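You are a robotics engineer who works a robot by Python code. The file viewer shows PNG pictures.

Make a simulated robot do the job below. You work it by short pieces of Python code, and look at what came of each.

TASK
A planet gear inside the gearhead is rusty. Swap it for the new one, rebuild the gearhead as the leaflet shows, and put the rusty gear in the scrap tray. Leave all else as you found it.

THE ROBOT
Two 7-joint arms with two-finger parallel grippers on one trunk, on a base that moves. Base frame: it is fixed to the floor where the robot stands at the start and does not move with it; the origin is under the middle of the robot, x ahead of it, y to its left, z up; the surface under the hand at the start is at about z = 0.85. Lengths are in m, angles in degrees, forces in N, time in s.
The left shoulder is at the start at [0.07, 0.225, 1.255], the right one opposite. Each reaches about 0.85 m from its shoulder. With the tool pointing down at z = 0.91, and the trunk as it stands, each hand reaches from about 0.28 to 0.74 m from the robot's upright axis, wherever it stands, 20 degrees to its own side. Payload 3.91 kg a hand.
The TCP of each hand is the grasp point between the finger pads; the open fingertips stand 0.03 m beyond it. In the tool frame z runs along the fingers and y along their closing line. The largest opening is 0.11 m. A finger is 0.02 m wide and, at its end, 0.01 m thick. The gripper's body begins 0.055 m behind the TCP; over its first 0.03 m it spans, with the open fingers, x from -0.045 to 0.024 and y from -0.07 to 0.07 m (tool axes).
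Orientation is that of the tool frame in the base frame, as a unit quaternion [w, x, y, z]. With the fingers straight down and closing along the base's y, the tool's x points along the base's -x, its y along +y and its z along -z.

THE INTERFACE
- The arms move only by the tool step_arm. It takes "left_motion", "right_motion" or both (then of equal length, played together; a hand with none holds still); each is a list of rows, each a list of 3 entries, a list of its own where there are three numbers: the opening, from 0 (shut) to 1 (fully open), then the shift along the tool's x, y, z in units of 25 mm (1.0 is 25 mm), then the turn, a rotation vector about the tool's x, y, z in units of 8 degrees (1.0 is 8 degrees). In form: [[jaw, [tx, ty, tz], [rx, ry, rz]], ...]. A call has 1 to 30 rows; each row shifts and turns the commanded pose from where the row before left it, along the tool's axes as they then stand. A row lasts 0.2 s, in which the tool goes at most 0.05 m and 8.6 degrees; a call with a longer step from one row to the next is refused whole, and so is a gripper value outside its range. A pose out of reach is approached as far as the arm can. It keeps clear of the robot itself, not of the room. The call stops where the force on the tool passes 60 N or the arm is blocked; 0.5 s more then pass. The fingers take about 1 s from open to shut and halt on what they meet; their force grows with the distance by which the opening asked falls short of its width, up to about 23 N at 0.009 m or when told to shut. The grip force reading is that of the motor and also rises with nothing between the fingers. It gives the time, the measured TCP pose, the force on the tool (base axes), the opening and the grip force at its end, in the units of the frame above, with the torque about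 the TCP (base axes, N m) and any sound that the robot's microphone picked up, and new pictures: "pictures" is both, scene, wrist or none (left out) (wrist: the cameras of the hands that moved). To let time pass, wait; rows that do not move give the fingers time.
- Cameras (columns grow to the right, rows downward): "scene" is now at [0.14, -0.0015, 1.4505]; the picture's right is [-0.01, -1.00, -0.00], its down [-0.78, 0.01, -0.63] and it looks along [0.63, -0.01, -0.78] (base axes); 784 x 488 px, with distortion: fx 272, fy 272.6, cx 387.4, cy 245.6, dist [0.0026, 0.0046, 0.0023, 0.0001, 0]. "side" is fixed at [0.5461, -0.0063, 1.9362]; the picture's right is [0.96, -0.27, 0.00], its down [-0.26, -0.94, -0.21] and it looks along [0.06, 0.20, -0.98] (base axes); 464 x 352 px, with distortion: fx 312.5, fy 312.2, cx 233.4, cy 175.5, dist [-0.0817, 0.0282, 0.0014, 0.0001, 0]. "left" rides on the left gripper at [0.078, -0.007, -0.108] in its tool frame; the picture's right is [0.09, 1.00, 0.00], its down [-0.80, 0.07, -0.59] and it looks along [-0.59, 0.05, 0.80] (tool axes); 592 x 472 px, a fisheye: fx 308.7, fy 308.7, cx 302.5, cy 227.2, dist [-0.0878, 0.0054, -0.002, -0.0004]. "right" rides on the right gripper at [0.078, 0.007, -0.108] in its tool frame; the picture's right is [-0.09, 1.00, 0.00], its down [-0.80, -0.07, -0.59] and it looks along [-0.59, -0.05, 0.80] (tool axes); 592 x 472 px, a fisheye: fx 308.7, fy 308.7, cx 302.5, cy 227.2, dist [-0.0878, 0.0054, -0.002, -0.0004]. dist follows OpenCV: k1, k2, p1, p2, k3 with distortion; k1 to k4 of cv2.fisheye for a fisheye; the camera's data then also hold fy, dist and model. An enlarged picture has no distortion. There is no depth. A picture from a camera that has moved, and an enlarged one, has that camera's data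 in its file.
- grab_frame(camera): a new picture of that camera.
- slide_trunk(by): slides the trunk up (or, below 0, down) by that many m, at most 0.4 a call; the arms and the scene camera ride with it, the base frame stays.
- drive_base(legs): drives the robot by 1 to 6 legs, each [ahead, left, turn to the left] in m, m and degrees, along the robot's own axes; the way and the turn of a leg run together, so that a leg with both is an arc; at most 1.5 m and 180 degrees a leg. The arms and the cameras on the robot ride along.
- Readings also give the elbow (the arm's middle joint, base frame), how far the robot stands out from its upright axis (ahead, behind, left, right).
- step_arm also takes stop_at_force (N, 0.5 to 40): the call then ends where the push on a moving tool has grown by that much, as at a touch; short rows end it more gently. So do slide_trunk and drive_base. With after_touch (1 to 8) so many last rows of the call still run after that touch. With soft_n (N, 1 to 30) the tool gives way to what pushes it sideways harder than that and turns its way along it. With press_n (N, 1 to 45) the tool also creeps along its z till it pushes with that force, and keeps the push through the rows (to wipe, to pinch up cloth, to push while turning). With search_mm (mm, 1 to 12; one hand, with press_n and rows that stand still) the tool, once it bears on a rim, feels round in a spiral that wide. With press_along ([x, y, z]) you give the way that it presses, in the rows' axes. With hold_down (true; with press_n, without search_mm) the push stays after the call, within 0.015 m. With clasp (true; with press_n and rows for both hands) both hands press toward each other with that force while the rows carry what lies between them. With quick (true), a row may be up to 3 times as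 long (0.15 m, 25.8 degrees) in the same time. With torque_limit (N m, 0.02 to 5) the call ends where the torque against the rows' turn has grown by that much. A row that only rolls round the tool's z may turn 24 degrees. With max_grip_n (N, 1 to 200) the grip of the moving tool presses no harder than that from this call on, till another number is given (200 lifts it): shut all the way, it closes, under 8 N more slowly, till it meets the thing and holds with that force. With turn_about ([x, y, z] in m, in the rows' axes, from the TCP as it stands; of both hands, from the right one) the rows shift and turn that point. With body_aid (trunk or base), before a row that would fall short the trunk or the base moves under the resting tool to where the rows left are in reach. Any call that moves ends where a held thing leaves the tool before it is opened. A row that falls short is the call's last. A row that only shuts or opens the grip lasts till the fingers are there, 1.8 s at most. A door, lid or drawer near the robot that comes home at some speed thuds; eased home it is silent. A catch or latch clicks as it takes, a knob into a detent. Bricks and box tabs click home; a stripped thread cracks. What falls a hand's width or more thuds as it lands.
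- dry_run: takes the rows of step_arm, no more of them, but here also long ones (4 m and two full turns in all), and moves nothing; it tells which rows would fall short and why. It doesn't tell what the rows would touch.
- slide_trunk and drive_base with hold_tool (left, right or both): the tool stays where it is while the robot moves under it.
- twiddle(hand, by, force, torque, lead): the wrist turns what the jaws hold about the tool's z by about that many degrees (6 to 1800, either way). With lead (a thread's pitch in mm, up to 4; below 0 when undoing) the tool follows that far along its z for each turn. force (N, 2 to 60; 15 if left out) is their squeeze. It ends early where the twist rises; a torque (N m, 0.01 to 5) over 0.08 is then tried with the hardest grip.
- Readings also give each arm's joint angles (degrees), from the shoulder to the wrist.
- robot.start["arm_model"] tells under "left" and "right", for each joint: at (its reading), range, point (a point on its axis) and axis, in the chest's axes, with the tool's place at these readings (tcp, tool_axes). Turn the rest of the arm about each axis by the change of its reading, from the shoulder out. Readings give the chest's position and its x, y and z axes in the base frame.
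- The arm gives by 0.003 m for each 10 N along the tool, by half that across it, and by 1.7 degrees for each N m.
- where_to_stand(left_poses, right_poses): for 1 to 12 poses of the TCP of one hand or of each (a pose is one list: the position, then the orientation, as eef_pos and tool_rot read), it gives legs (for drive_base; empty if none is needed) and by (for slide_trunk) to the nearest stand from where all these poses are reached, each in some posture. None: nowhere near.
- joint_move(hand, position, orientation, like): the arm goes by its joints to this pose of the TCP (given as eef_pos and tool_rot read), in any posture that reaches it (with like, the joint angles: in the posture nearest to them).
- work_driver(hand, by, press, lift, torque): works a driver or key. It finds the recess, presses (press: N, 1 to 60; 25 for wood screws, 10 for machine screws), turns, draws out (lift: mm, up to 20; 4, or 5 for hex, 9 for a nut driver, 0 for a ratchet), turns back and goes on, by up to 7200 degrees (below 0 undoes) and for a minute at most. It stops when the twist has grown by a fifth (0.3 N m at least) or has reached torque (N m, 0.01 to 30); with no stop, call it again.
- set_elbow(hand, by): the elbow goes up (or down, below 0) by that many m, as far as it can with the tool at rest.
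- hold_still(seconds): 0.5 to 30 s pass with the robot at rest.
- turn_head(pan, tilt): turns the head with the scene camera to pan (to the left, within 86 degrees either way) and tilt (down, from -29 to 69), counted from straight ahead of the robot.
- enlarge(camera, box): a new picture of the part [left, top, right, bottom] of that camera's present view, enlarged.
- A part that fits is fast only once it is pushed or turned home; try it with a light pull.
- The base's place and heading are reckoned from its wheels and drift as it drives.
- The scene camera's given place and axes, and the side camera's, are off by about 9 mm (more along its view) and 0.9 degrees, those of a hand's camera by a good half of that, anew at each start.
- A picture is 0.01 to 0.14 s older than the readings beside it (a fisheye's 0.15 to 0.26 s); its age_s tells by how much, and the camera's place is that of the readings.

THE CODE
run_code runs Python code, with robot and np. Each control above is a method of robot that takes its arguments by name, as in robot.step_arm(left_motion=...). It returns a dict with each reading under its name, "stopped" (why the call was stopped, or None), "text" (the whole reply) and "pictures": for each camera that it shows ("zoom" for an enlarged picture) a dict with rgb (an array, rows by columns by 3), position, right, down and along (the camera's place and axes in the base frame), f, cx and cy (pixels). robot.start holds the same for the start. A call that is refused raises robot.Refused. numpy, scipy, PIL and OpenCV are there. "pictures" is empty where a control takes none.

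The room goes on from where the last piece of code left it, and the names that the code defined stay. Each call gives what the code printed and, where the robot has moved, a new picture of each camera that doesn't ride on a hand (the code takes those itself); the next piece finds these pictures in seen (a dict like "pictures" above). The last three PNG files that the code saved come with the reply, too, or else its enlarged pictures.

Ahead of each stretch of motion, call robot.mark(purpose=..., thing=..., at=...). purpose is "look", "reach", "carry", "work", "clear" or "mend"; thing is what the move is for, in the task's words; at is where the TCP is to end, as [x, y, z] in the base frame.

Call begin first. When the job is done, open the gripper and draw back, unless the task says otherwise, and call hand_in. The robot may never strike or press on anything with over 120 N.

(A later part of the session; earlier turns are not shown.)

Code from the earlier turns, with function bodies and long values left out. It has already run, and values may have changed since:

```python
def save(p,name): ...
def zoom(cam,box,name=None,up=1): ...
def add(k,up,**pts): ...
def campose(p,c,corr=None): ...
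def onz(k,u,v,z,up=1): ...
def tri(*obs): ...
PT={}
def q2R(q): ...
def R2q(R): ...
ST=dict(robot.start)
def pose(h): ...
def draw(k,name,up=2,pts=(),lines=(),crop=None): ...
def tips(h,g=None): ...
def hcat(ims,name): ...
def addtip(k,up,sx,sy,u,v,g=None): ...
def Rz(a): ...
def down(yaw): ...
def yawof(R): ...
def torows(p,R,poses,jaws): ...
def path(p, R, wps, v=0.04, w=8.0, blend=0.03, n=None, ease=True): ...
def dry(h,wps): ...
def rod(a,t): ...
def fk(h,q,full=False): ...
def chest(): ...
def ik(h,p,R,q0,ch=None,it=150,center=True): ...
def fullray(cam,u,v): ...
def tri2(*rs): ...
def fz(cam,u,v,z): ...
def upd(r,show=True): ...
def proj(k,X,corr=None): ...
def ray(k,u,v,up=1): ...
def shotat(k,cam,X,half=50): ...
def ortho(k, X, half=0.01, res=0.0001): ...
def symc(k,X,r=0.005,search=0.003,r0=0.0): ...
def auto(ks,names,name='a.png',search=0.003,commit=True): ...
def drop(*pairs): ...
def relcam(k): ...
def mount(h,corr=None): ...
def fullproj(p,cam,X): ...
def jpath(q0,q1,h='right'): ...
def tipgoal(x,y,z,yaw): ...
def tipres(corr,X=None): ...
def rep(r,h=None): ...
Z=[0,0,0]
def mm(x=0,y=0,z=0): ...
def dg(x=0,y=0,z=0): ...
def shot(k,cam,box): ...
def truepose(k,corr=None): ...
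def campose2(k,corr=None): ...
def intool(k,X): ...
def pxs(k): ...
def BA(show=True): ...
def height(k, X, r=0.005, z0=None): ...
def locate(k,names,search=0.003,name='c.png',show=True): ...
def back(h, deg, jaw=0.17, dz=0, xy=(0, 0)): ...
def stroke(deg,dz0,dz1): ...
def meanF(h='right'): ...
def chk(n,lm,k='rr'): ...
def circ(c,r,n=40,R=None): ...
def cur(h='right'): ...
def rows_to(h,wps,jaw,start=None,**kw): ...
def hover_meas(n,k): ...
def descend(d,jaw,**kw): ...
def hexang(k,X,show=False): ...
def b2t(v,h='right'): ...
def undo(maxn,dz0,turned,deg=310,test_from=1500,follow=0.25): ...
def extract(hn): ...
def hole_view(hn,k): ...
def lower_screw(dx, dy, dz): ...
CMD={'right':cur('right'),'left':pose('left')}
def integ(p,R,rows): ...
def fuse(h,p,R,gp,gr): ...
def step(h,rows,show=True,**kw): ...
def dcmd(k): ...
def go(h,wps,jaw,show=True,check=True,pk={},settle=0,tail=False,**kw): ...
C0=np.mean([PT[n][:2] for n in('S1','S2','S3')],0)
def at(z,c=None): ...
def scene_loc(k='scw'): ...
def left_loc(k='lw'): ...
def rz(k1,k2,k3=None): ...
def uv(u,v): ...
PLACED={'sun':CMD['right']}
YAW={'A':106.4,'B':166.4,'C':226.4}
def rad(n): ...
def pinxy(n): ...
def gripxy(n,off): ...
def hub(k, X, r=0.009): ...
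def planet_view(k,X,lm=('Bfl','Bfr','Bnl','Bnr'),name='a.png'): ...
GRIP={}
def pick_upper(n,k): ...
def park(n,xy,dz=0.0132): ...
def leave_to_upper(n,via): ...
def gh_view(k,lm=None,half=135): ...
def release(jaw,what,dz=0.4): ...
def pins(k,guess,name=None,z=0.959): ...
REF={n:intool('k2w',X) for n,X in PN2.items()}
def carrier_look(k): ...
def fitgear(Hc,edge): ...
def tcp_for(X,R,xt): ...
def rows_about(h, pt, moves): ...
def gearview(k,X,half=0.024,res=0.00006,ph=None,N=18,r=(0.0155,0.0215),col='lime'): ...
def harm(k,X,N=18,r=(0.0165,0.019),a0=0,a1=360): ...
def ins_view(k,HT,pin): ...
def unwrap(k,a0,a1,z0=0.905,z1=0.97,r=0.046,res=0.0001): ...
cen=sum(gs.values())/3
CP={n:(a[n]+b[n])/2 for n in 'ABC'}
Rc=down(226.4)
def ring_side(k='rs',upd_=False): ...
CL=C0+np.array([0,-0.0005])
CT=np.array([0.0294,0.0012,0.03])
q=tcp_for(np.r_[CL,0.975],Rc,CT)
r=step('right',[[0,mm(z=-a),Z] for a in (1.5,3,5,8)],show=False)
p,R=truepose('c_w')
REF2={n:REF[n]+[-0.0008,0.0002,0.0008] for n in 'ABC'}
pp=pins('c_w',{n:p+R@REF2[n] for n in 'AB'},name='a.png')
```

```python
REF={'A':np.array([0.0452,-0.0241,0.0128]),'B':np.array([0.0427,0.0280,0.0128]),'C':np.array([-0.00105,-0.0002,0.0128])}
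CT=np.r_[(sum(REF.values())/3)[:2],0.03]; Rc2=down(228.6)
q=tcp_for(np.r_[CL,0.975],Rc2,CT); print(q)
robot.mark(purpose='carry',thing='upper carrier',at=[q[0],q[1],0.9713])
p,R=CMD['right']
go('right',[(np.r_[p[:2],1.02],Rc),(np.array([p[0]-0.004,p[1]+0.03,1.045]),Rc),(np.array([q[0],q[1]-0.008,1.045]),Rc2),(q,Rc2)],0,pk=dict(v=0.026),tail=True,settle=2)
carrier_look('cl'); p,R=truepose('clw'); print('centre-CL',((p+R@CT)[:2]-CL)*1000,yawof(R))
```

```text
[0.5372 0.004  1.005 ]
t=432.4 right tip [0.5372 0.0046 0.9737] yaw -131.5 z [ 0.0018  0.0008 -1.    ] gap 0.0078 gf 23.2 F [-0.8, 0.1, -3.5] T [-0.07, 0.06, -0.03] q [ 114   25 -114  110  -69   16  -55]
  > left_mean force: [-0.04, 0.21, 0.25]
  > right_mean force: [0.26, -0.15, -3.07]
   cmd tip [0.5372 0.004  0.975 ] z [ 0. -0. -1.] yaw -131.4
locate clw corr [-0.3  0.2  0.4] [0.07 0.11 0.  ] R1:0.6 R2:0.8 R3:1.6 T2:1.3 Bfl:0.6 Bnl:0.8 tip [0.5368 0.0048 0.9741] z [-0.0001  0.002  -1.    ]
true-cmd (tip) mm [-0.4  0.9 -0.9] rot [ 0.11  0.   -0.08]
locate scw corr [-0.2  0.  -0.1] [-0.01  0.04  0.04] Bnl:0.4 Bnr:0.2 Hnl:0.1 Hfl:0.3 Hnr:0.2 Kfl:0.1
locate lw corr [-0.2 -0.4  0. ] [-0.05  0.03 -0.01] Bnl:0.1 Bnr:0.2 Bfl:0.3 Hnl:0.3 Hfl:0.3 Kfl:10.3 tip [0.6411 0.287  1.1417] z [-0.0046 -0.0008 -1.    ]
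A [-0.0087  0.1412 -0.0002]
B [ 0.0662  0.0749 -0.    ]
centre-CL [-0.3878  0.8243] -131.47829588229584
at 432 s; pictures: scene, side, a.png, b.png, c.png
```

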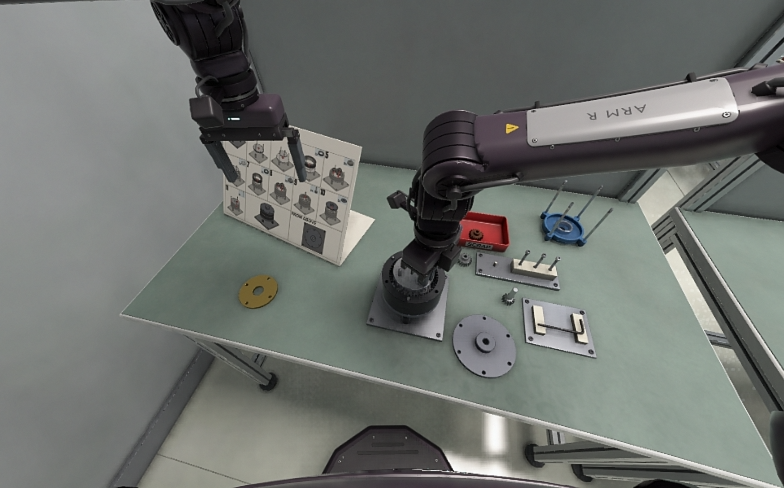

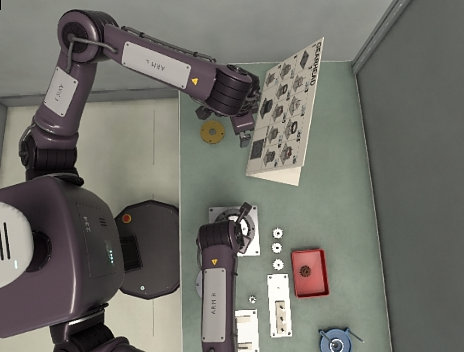

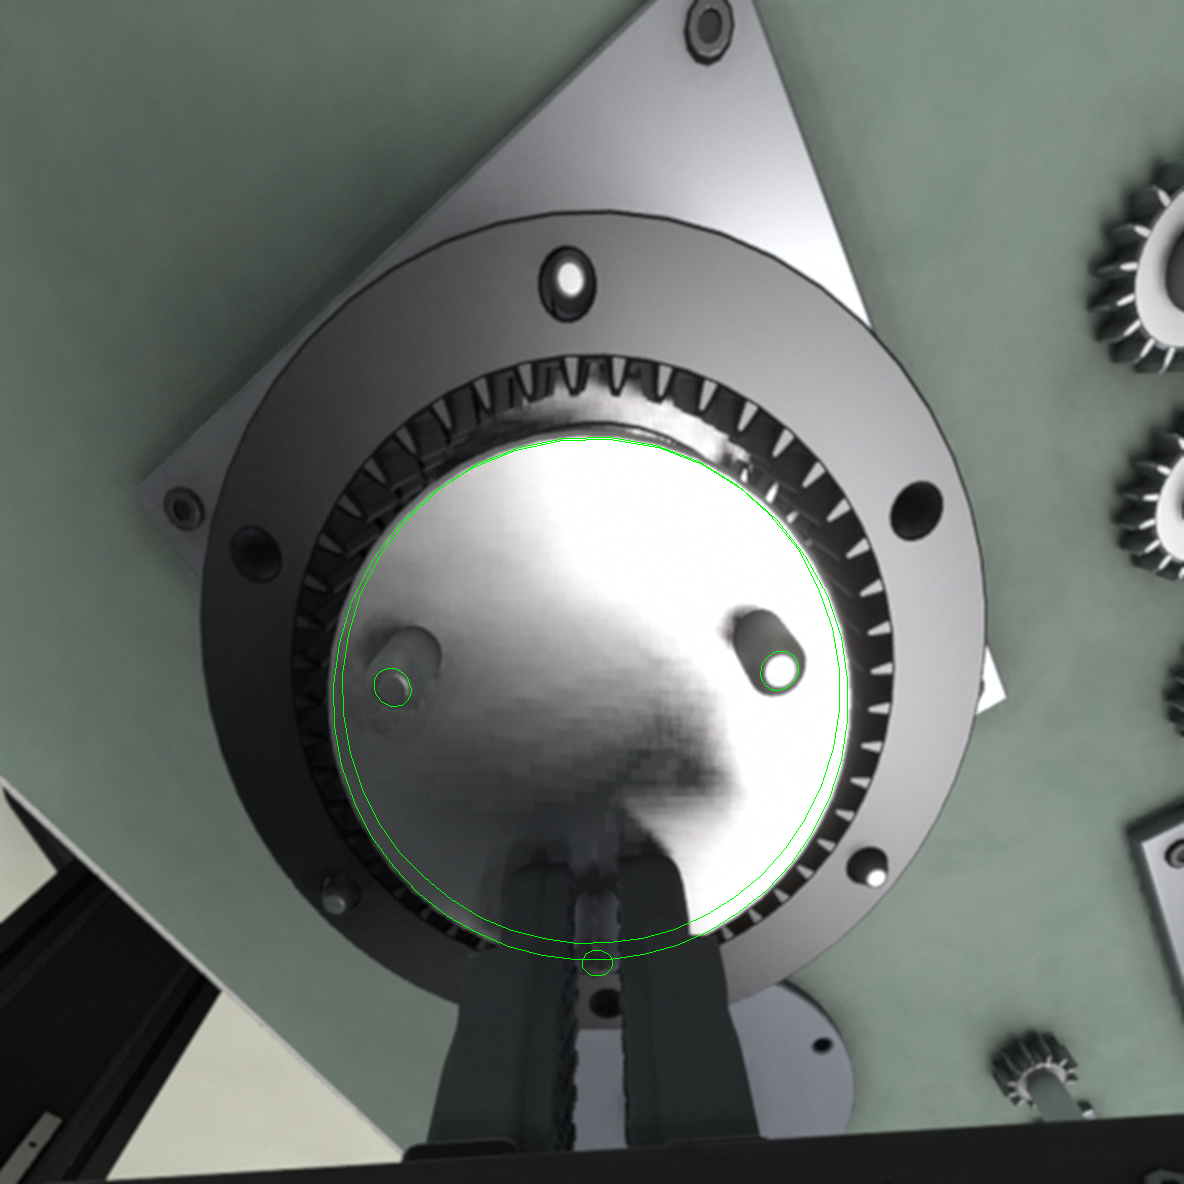

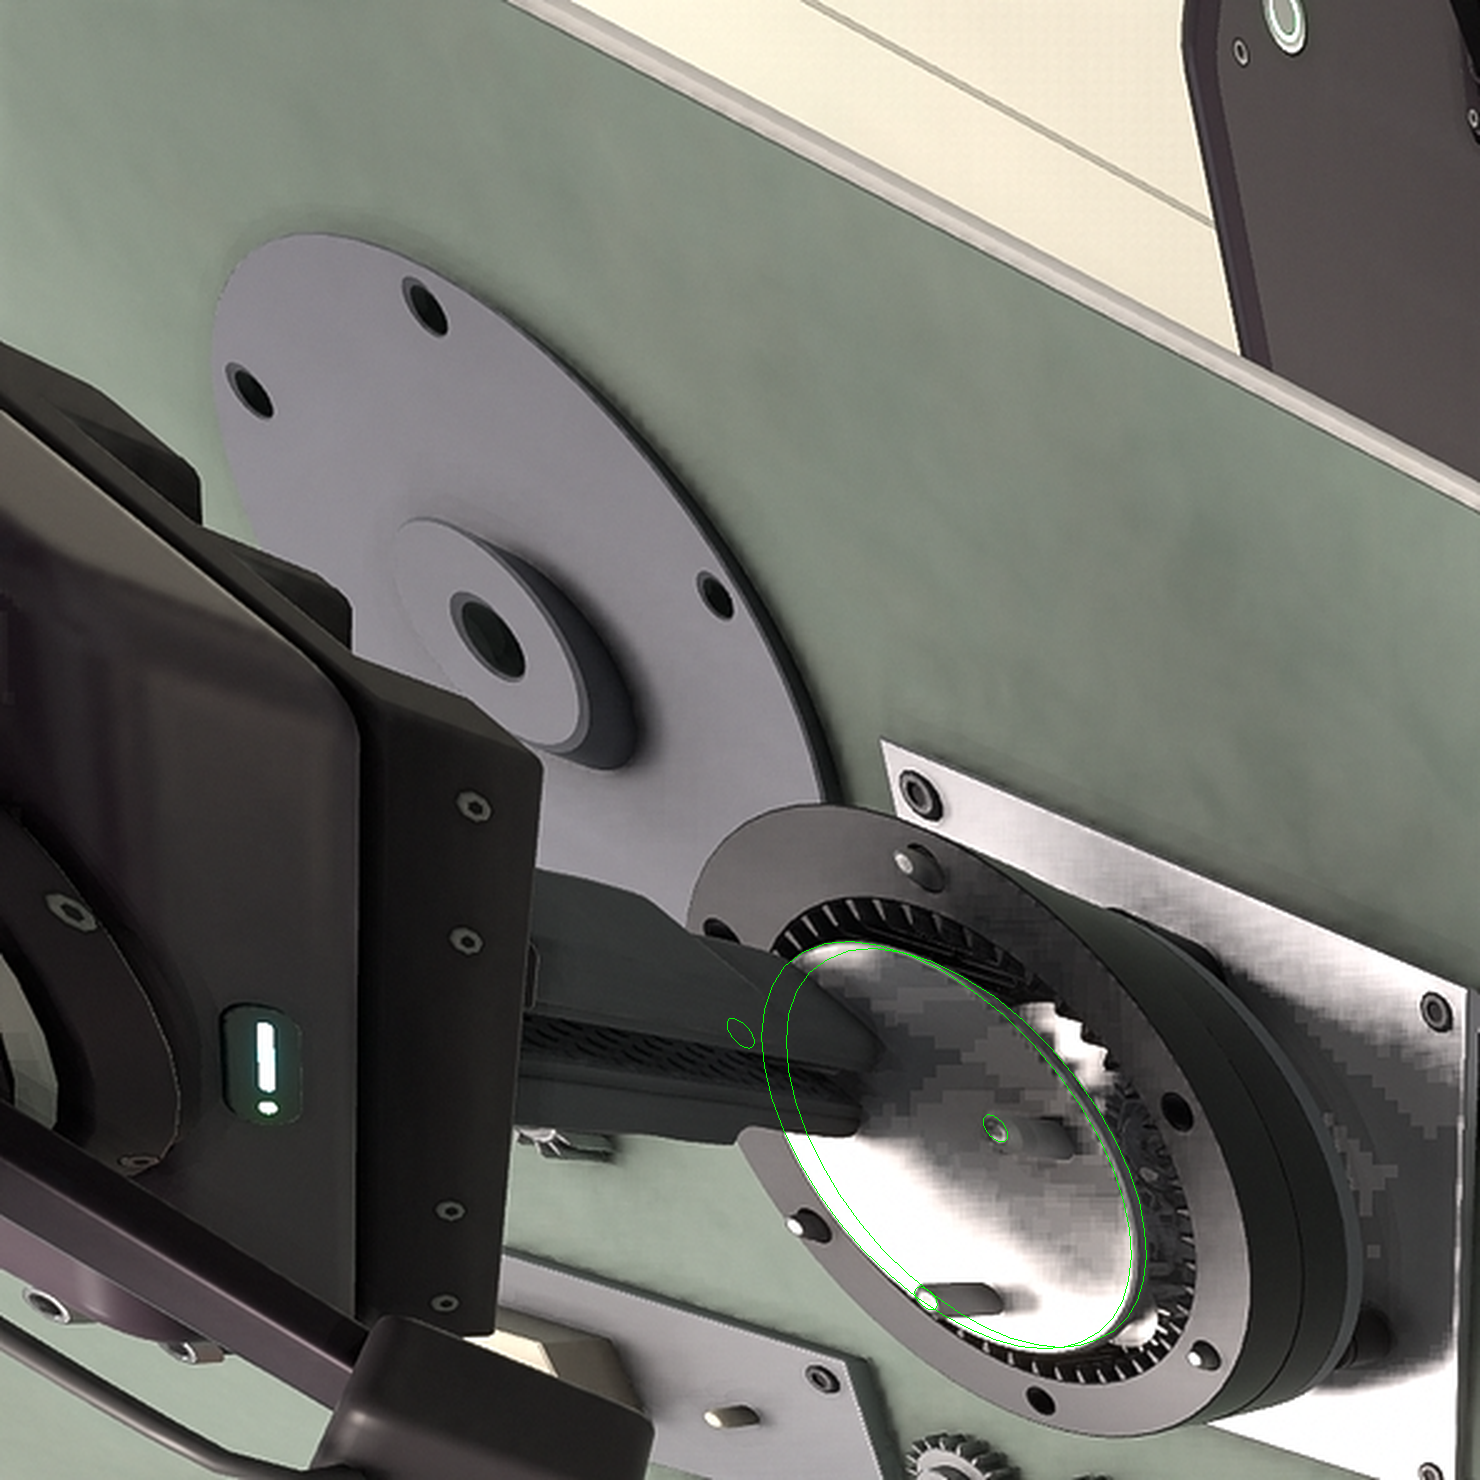

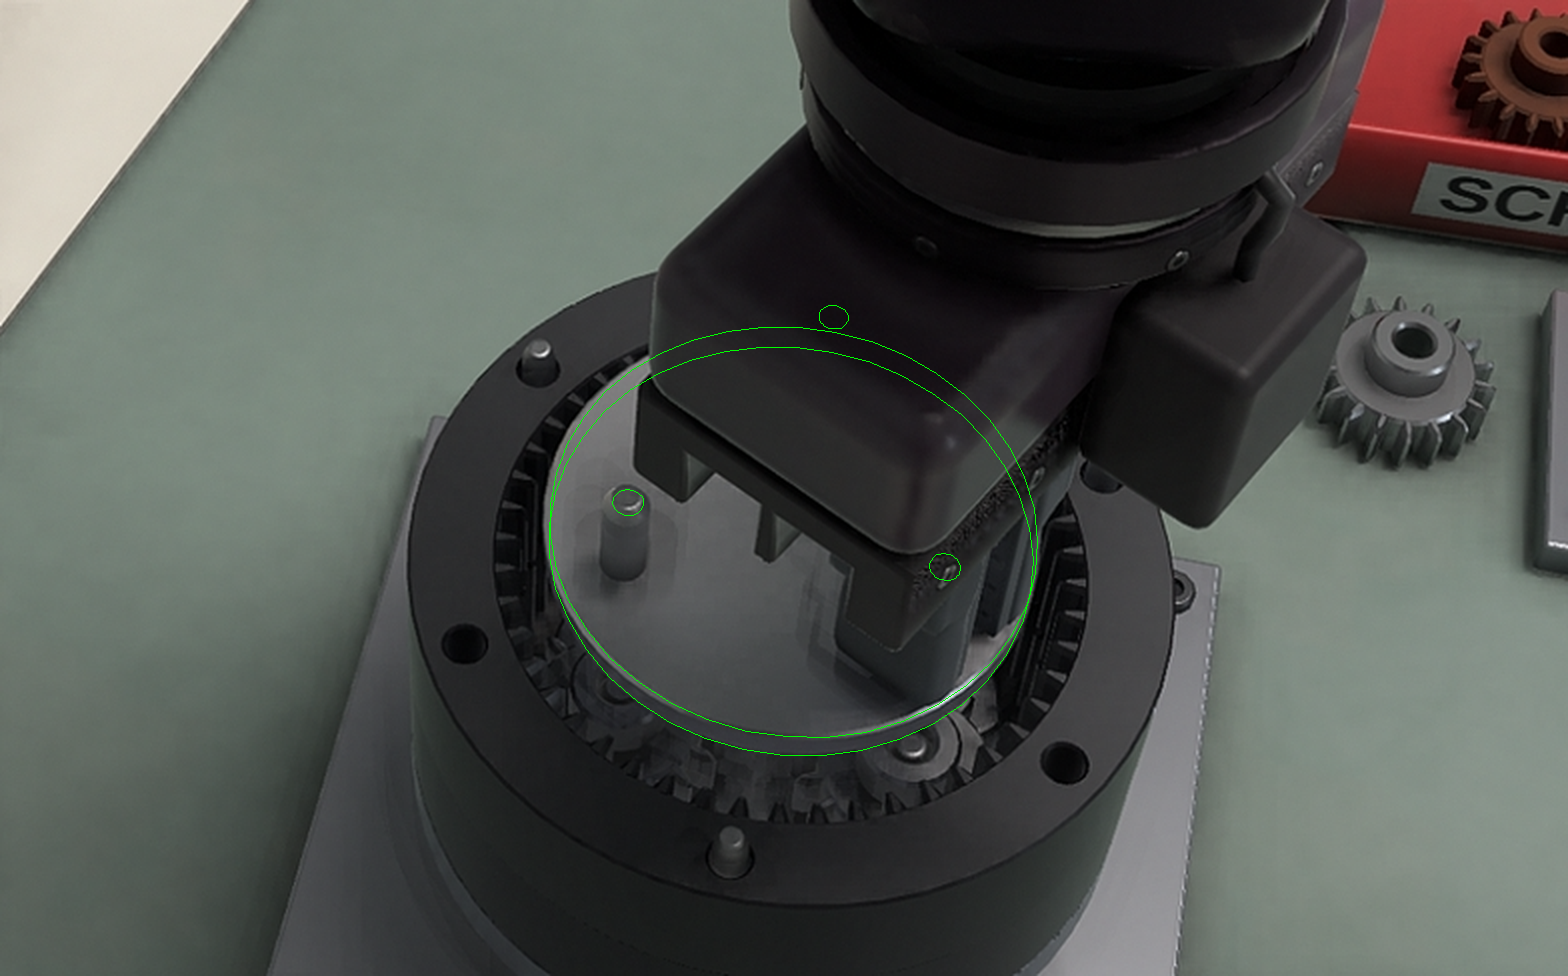

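```python
p,R=truepose('clw'); fuse('right',p,R,0.6,0.3)
q=tcp_for(np.r_[CL,0.955],Rc2,CT); p,R=CMD['right']; d=R.T@(q-p)*1000; print(d)
w=np.array([1.5,3,4,4,3,2,1,0.5]); w/=w.sum()
r=step('right',[[0,mm(d[0]*a,d[1]*a,d[2]*b),Z] for a,b in zip([.5,.5,0,0,0,0,0,0],w)]+[[0,Z,Z]]*2,stop_at_force=4)
def car_view(k):
    gh_view(k); p,R=truepose(k); pp=pins(k,{n:p+R@REF[n] for n in 'AB'})
    for n,X in pp.items(): print(n,(intool(k,X)-REF[n])*1000,X)
    print('centre-CL',((p+R@CT)[:2]-CL)*1000,yawof(R)%360); draw(k,'a.png',1.6,lines=[circ(p+R@REF[n],0.0025,R=R) for n in 'ABC'])
car_view('cw')
```

```text
[-0.2004  0.5086 19.4361]
t=434.6 right tip [0.5387 0.0036 0.954 ] yaw -131.5 z [ 0.0018  0.0008 -1.    ] gap 0.0078 gf 22.8 F [-0.2, -0.2, -3.6] T [-0.08, 0.07, 0.0] q [ 112   24 -116  110  -68   13  -55]
  > left_mean force: [0.31, -0.18, -0.06]
  > right_mean force: [0.1, -0.3, -3.59]
   cmd tip [0.5372 0.004  0.955 ] z [-0.      0.0006 -1.    ] yaw -131.4
locate cw corr [-1.4 -0.1 -0.2] [ 0.03  0.03 -0.01] R1:0.6 R2:2.2 R3:0.3 T2:0.7 Bnl:0.4 tip [0.5373 0.0036 0.9538] z [ 0.0013  0.0013 -1.    ]
true-cmd (tip) mm [ 0.1 -0.4 -1.2] rot [ 0.04 -0.08 -0.07]
A [0.2737 0.1585 0.0005] [0.5494 0.0535 0.9711]
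B [0.1412 0.0087 0.0003] [0.5866 0.0171 0.9711]
centre-CL [ 0.0875 -0.4519] 228.50791876810501
at 435 s; pictures: scene, side, a.png
```

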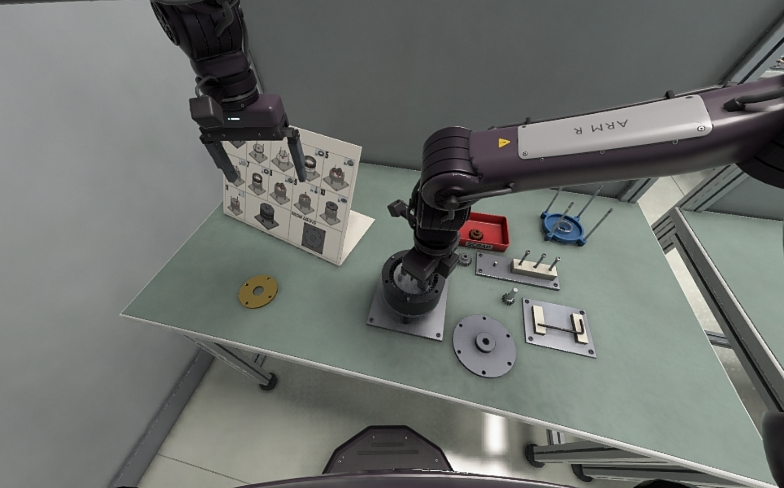

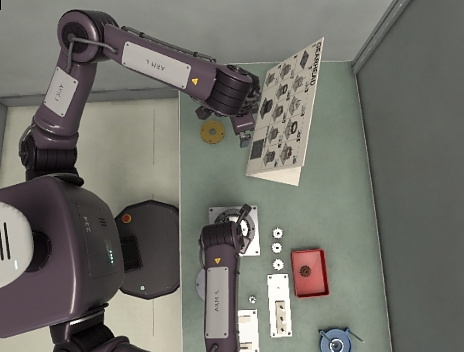

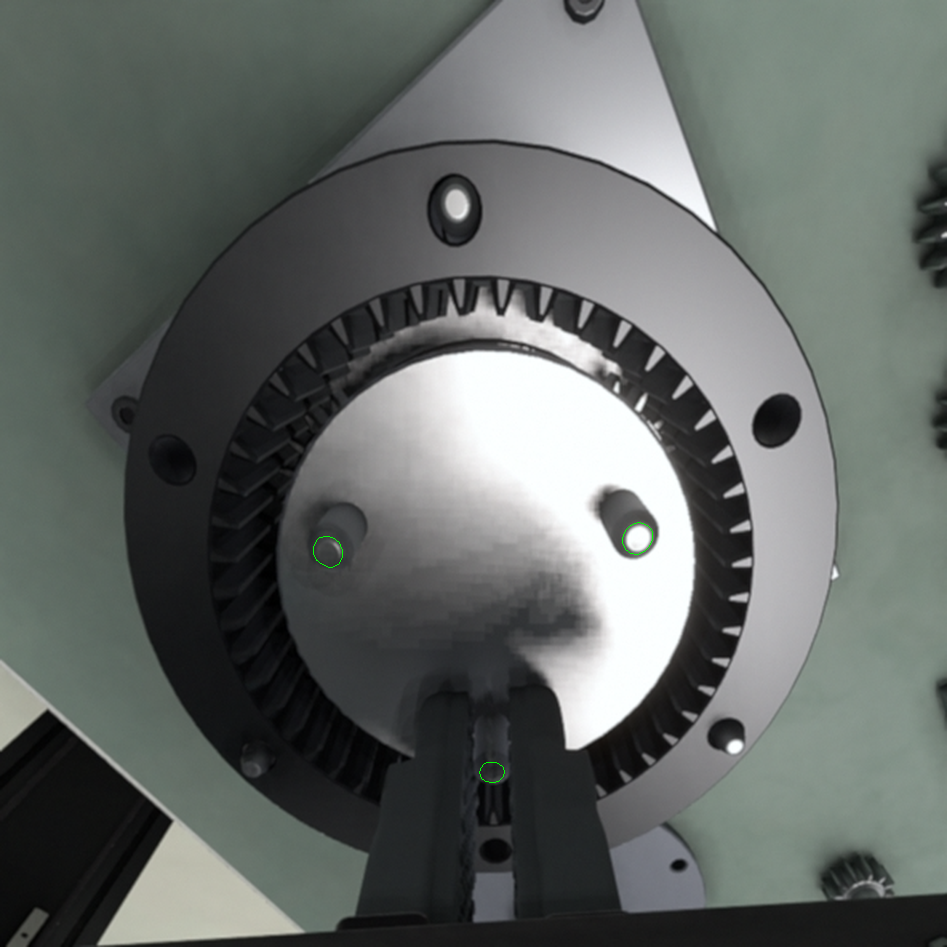

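```python
r=step('right',[[0,mm(0.1,-0.2,1.0),Z]]+[[0,mm(z=1.4),Z]]*11+[[0,Z,Z]],stop_at_force=4)
car_view('cw')
```

```text
t=437.6 right tip [0.5371 0.0054 0.9408] yaw -131.5 z [ 0.0018  0.0008 -1.    ] gap 0.0078 gf 23.4 F [-0.2, -1.0, -3.6] T [-0.09, 0.06, -0.01] q [ 110   24 -116  109  -67   12  -55]
  > stopped in row 13 (right hand): the force on the tool changed by as much as was asked; the commanded pose now lies on the row's line, as far along as the tool got
   cmd tip [0.5371 0.0042 0.9408] z [-0.      0.0006 -1.    ] yaw -131.4
locate cw corr [ 0.9 -0.3  0.4] [-0.    0.06 -0.01] R1:0.3 R2:1.9 R3:0.6 T2:1.7 Bnl:10.2 tip [0.5379 0.0051 0.9412] z [ 0.0007  0.0008 -1.    ]
true-cmd (tip) mm [0.8 0.9 0.4] rot [ 0.01 -0.04 -0.07]
A [0.1325 0.1498 0.0001] [0.55   0.0549 0.9584]
B [0.1412 0.0086 0.0001] [0.5872 0.0186 0.9584]
centre-CL [0.7088 1.0895] 228.50575761137526
at 438 s; pictures: scene, side, a.png
```

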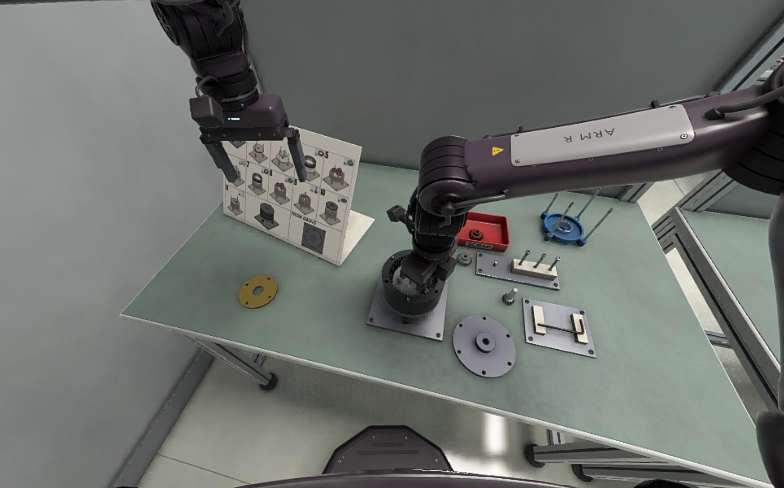

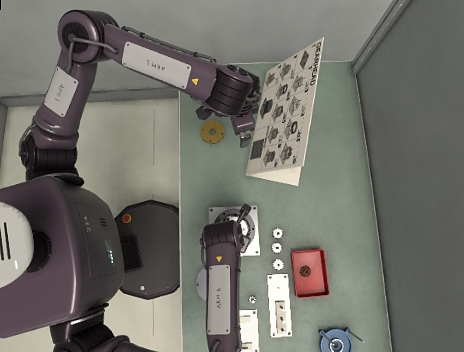

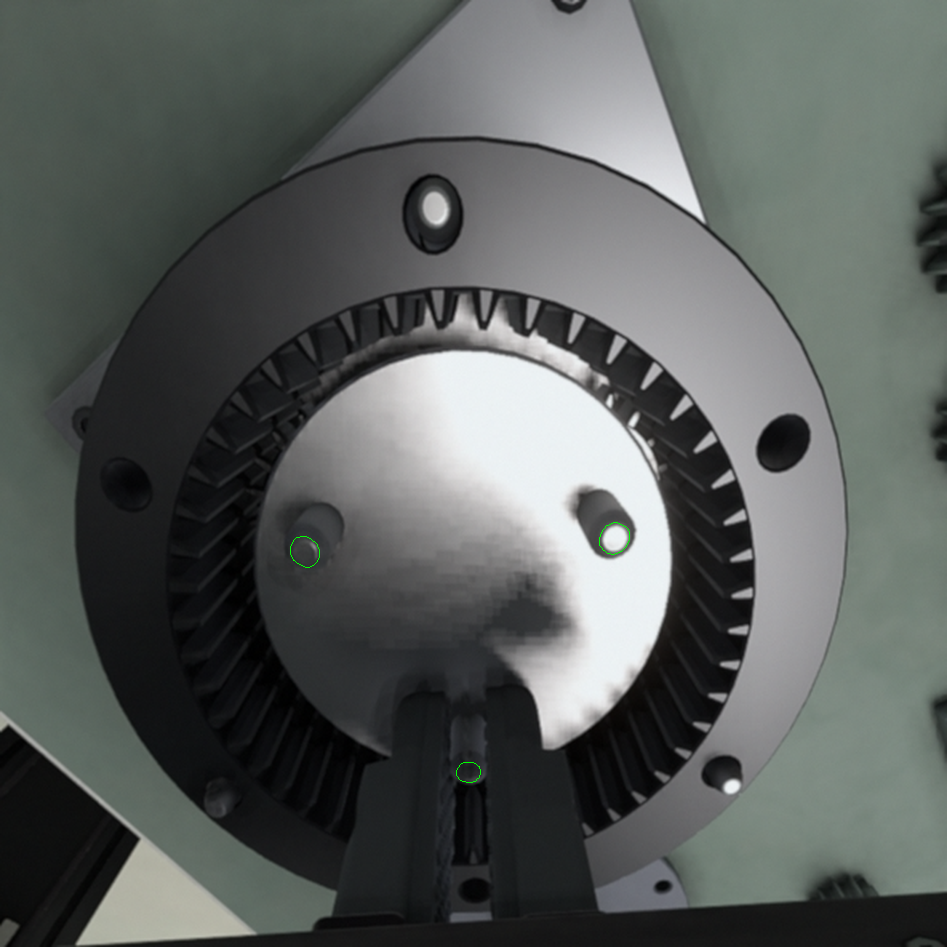

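```python
PL={}
ims=[]
for n in 'CBA':
    p,R=PLACED[n]; X=p+R@GRIP[n][1]; X[2]=0.8703
    shotat('p'+n,'side',X,14); Y=hub('p'+n,X); ph=harm('p'+n,np.r_[Y[:2],0.8615],r=(0.016,0.018))
    shotat('q'+n,'scene',X,20); Y2=hub('q'+n,X)
    PL[n]=(Y,ph[0]); print(n,X,Y,Y2,ph)
    ims.append(gearview('p'+n,np.r_[Y[:2],0.8615],0.024,0.0001,ph=ph[0]))
hcat(ims,'a.png')
```

```text
C [ 0.6682 -0.1234  0.8703] [ 0.67   -0.1227  0.8703] [ 0.669  -0.1236  0.8703] (np.float64(12.305718140362284), np.float64(0.23892432158438048))
B [ 0.6983 -0.024   0.8703] [ 0.6965 -0.0233  0.8703] [ 0.6959 -0.0258  0.8703] (np.float64(16.667801669907302), np.float64(0.250060965046644))
A [ 0.6822 -0.0691  0.8703] [ 0.679  -0.0702  0.8703] [ 0.6851 -0.0681  0.8703] (np.float64(16.428525989858066), np.float64(0.09160231484539283))
at 438 s; pictures: a.png
```

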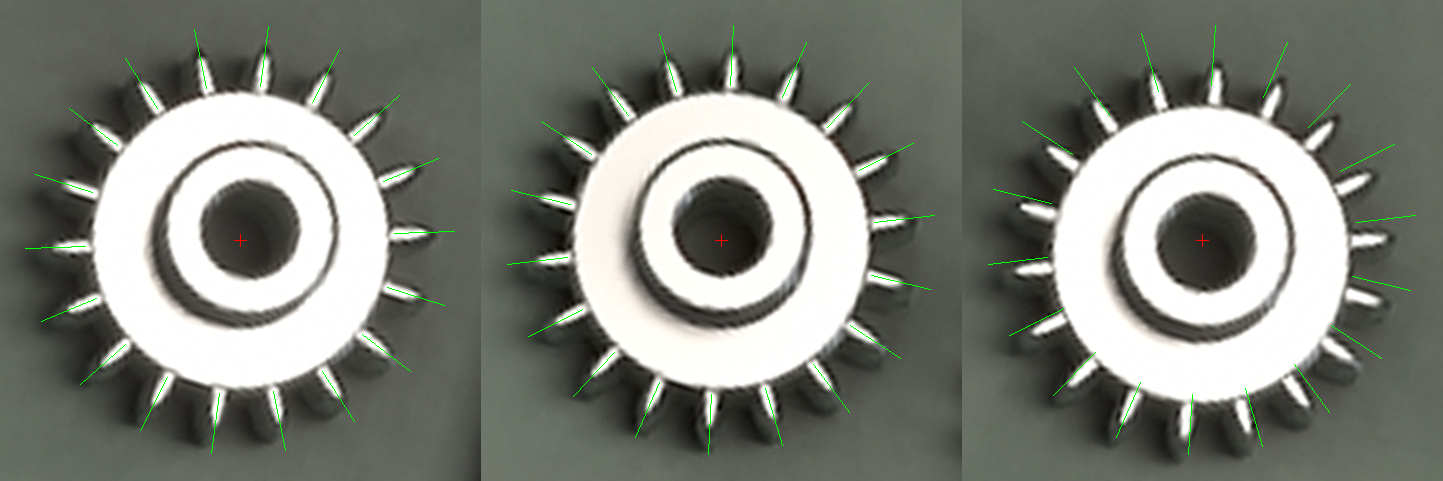

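```python
shotat('pA','side',[0.6776,-0.0702,0.8703],14); Y=hub('pA',np.array([0.6776,-0.0702,0.8703])); ph=harm('pA',np.r_[Y[:2],0.8615],r=(0.016,0.018)); PL['A']=(Y,ph[0]); print(Y,ph)
p,R=CMD['right']; d=R.T@np.array([-0.7,-0.6,-0.4])
robot.mark(purpose='clear',thing='upper carrier',at=[p[0],p[1],1.02])
r=step('right',[[0,mm(*d),Z],[0,Z,Z],[0.135,Z,Z],[0.135,mm(z=-2),Z]],show=False)
p,R=CMD['right']
def planet_goal(n,ztip,off=0.003):
    Rn=down(YAW[n]); sg=1 if np.dot(Rn[:2,0],rad(n))>0 else -1
    return tcp_for(np.r_[PL[n][0][:2],ztip],Rn,[sg*off,0,0.03]),Rn
g=planet_goal('C',0.877); print(g[0])
robot.mark(purpose='reach',thing='upper planet gear',at=[g[0][0],g[0][1],0.892])
go('right',[(np.r_[p[:2],1.025],R),(np.array([0.60,-0.06,1.035]),Rc),(np.r_[g[0][:2]-[0.01,-0.01],0.99],Rc),(np.r_[g[0][:2],0.95],Rc),g],([0,0.3,0.8,1],[0.135,0.135,0.24,0.24]),tail=True,settle=2)
def bench_view(k,n,z=None):
    X=PL[n][0]; shotat(k,'right',X,65); Y=hub(k,X); t=intool(k,Y); print('hub',Y,(Y-X)*1000,'tool',t*1000)
    draw(k,'a.png',1.4,lines=[circ(Y,0.0088),circ(Y,0.0049),circ(Y+[0,0,-0.0088],0.0152)]); return t
t=bench_view('bz','C')
shotat('cs','side',at(0.959),30); UP=pins('cs',{n:pinxy(n) for n in 'ABC'},name='b.png',z=0.9585)
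for n in 'ABC': print(n,(UP[n][:2]-pinxy(n))*1000)
o1=ring_side()
```

```text
[ 0.6776 -0.07    0.8703] (np.float64(15.167606509708083), np.float64(0.2462879961672051))
[ 0.6721 -0.1206  0.907 ]
t=442.5 right tip [ 0.6729 -0.1193  0.8764] yaw -133.5 z [ 0.0047  0.0042 -1.    ] gap 0.0259 gf 0.0 F [0.2, -0.2, -0.6] T [0.01, 0.02, -0.04] q [ 101   27 -125   77  -62   16  -86]
  > left_mean force: [0.06, 0.25, 0.18]
  > right_mean force: [0.16, 0.11, -0.02]
   cmd tip [ 0.6721 -0.1205  0.877 ] z [ 0.0006  0.0005 -1.    ] yaw -133.6
hub [ 0.669  -0.1242  0.8703] [-1.  -1.5  0. ] tool [-6.3512  0.5431 36.061 ]
A [0.75 0.7 ]
B [0.35 0.3 ]
C [0.25 0.85]
R1 [0.1 0.1]; R2 [0.15 0.  ]; R3 [0.05 0.05]; T1 [-0.1  -0.15]; T2 [0.   0.15]; T3 [ 0.25 -0.1 ];
at 442 s; pictures: scene, side, a.png, b.png
```

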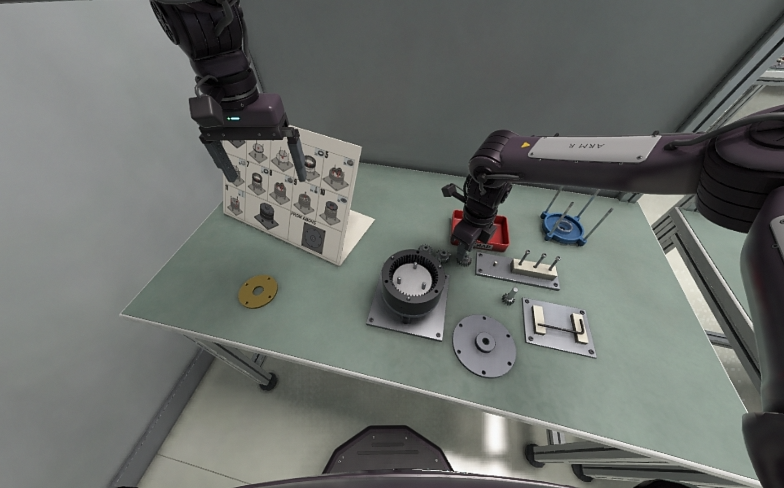

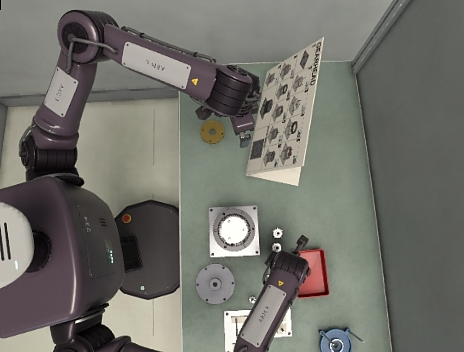

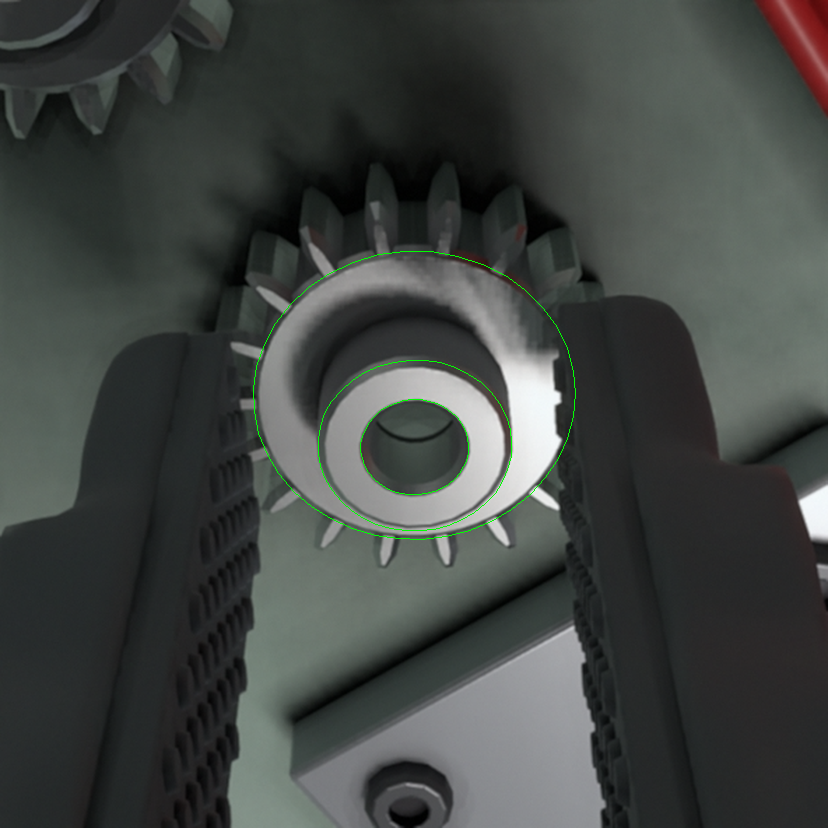

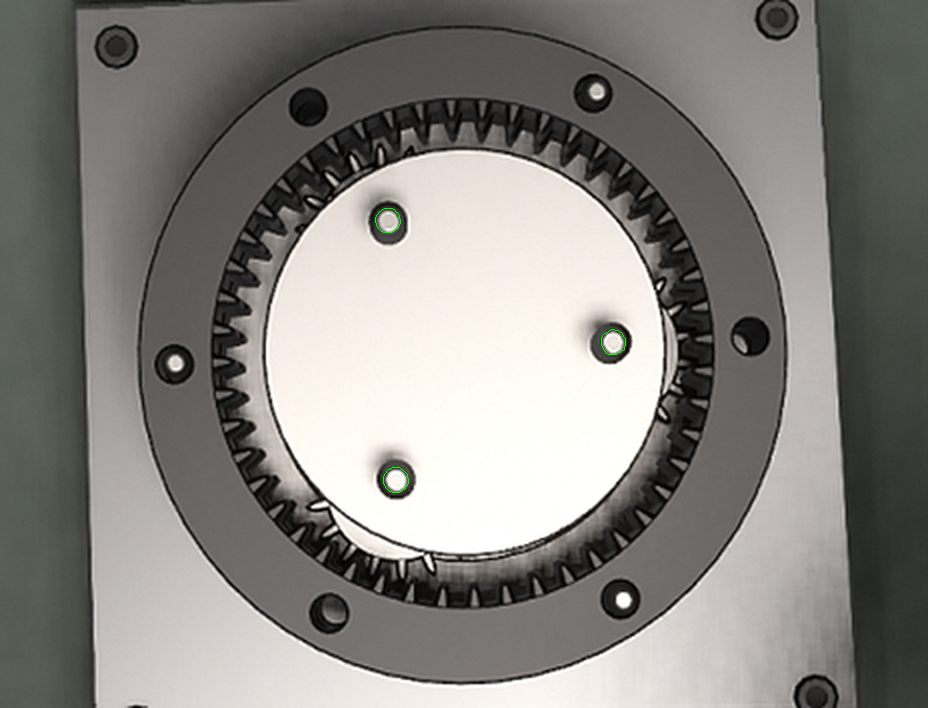

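```python
def to_face(t,want,jaw=0.23,gain=0.75,ztouch=0.0212):
    dx=(t[0]-want)*1000*gain; dy=t[1]*1000*gain; dz=(t[2]-ztouch)*1000-3.5
    step('right',[[jaw,mm(dx*.6,dy*.6,dz*.3),Z],[jaw,mm(dx*.4,dy*.4,dz*.45),Z],[jaw,mm(z=dz*.25),Z]],show=False)
    return step('right',[[jaw,mm(z=1.5),Z]]*5,stop_at_force=2.5)
r=to_face(t,-0.003)
def tool_hub(k,guess):
    p,R=pose('right'); shotat(k,'right',p+R@guess,65); p,R=truepose(k); Y=hub(k,p+R@guess); t=intool(k,Y); print('hub in tool',t*1000)
    draw(k,'a.png',1.4,lines=[circ(Y,0.0088),circ(Y,0.0049),circ(Y+[0,0,-0.0088],0.0152)]); return t,Y
t,Y=tool_hub('bz',np.array([-0.003,0,0.0214]))
```

```text
t=444.9 right tip [ 0.6722 -0.121   0.8615] yaw -133.5 z [ 0.0047  0.0042 -1.    ] gap 0.0259 gf 0.1 F [0.7, -0.2, -0.2] T [-0.02, -0.03, 0.01] q [ 100   27 -126   77  -61   15  -86]
  > stopped in row 5 (right hand): the force on the tool changed by as much as was asked; the commanded pose now lies on the row's line, as far along as the tool got
   cmd tip [ 0.6707 -0.1224  0.8615] z [ 0.0011  0.0009 -1.    ] yaw -133.6
hub in tool [-3.2046 -0.2884 21.3986]
at 445 s; pictures: scene, side, a.png
```

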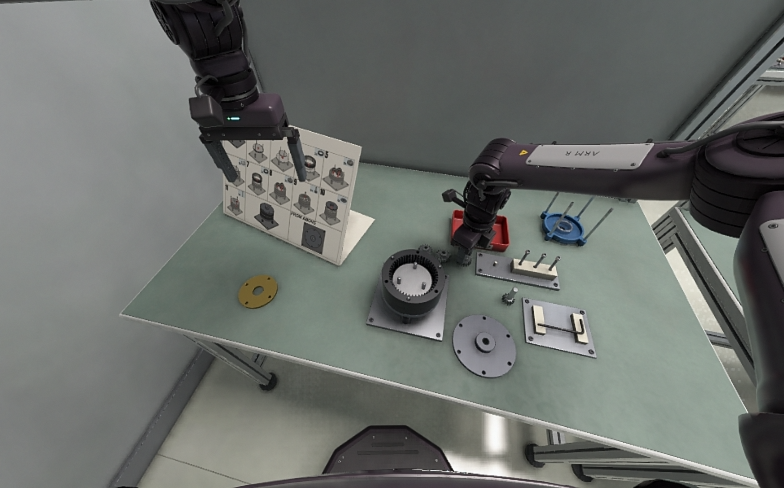

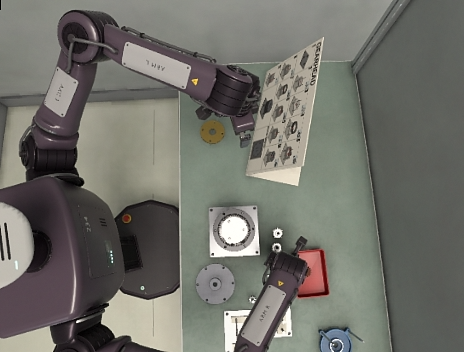

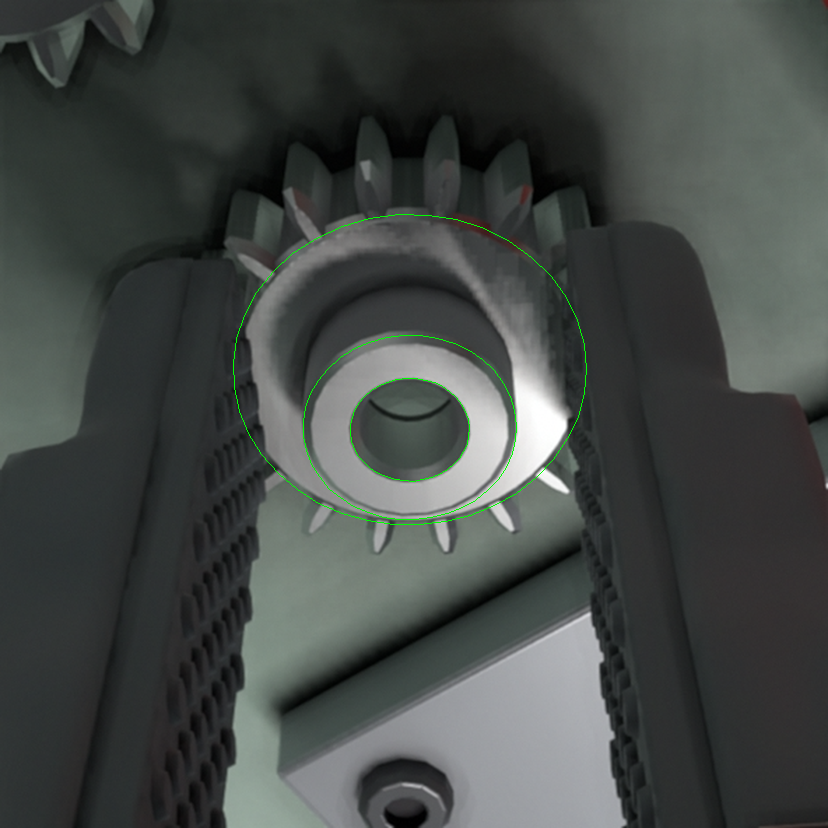

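```python
r=step('right',[[0,Z,Z],[0,Z,Z]])
t,Y=tool_hub('bz',t)
def toolphase(k,Y,name='b.png'):
    p,R=truepose(k); yw=yawof(R); X=Y+[0,0,-0.0090]
    far=harm(k,X,r=(0.016,0.018),a0=yw-30,a1=yw+30); near=harm(k,X,r=(0.016,0.0175),a0=yw+140,a1=yw+220)
    f=lambda a:(a-yw)%20-10
    print('phase rel. nominal: far %.1f (%.2f) near %.1f (%.2f)'%(f(far[0]),far[1],f(near[0]),near[1]))
    gearview(k,X,ph=yw+10+f(far[0])).save(name); return f(far[0])
ph=toolphase('bz',Y)
```

```text
t=445.8 right tip [ 0.6721 -0.1223  0.8618] yaw -133.5 z [ 0.0029  0.0034 -1.    ] gap 0.0172 gf 22.5 F [-0.4, -0.2, 0.8] T [0.04, 0.01, -0.02] q [ 100   28 -126   77  -61   15  -86]
  > left_mean force: [0.24, 0.02, -0.08]
  > right_mean force: [-0.37, -0.11, 0.1]
   cmd tip [ 0.6708 -0.1224  0.8615] z [ 0.0013  0.0012 -1.    ] yaw -133.6
hub in tool [-2.8549 -0.1376 21.4001]
phase rel. nominal: far -5.1 (0.04) near -4.5 (0.06)
at 446 s; pictures: scene, side, a.png, b.png
```

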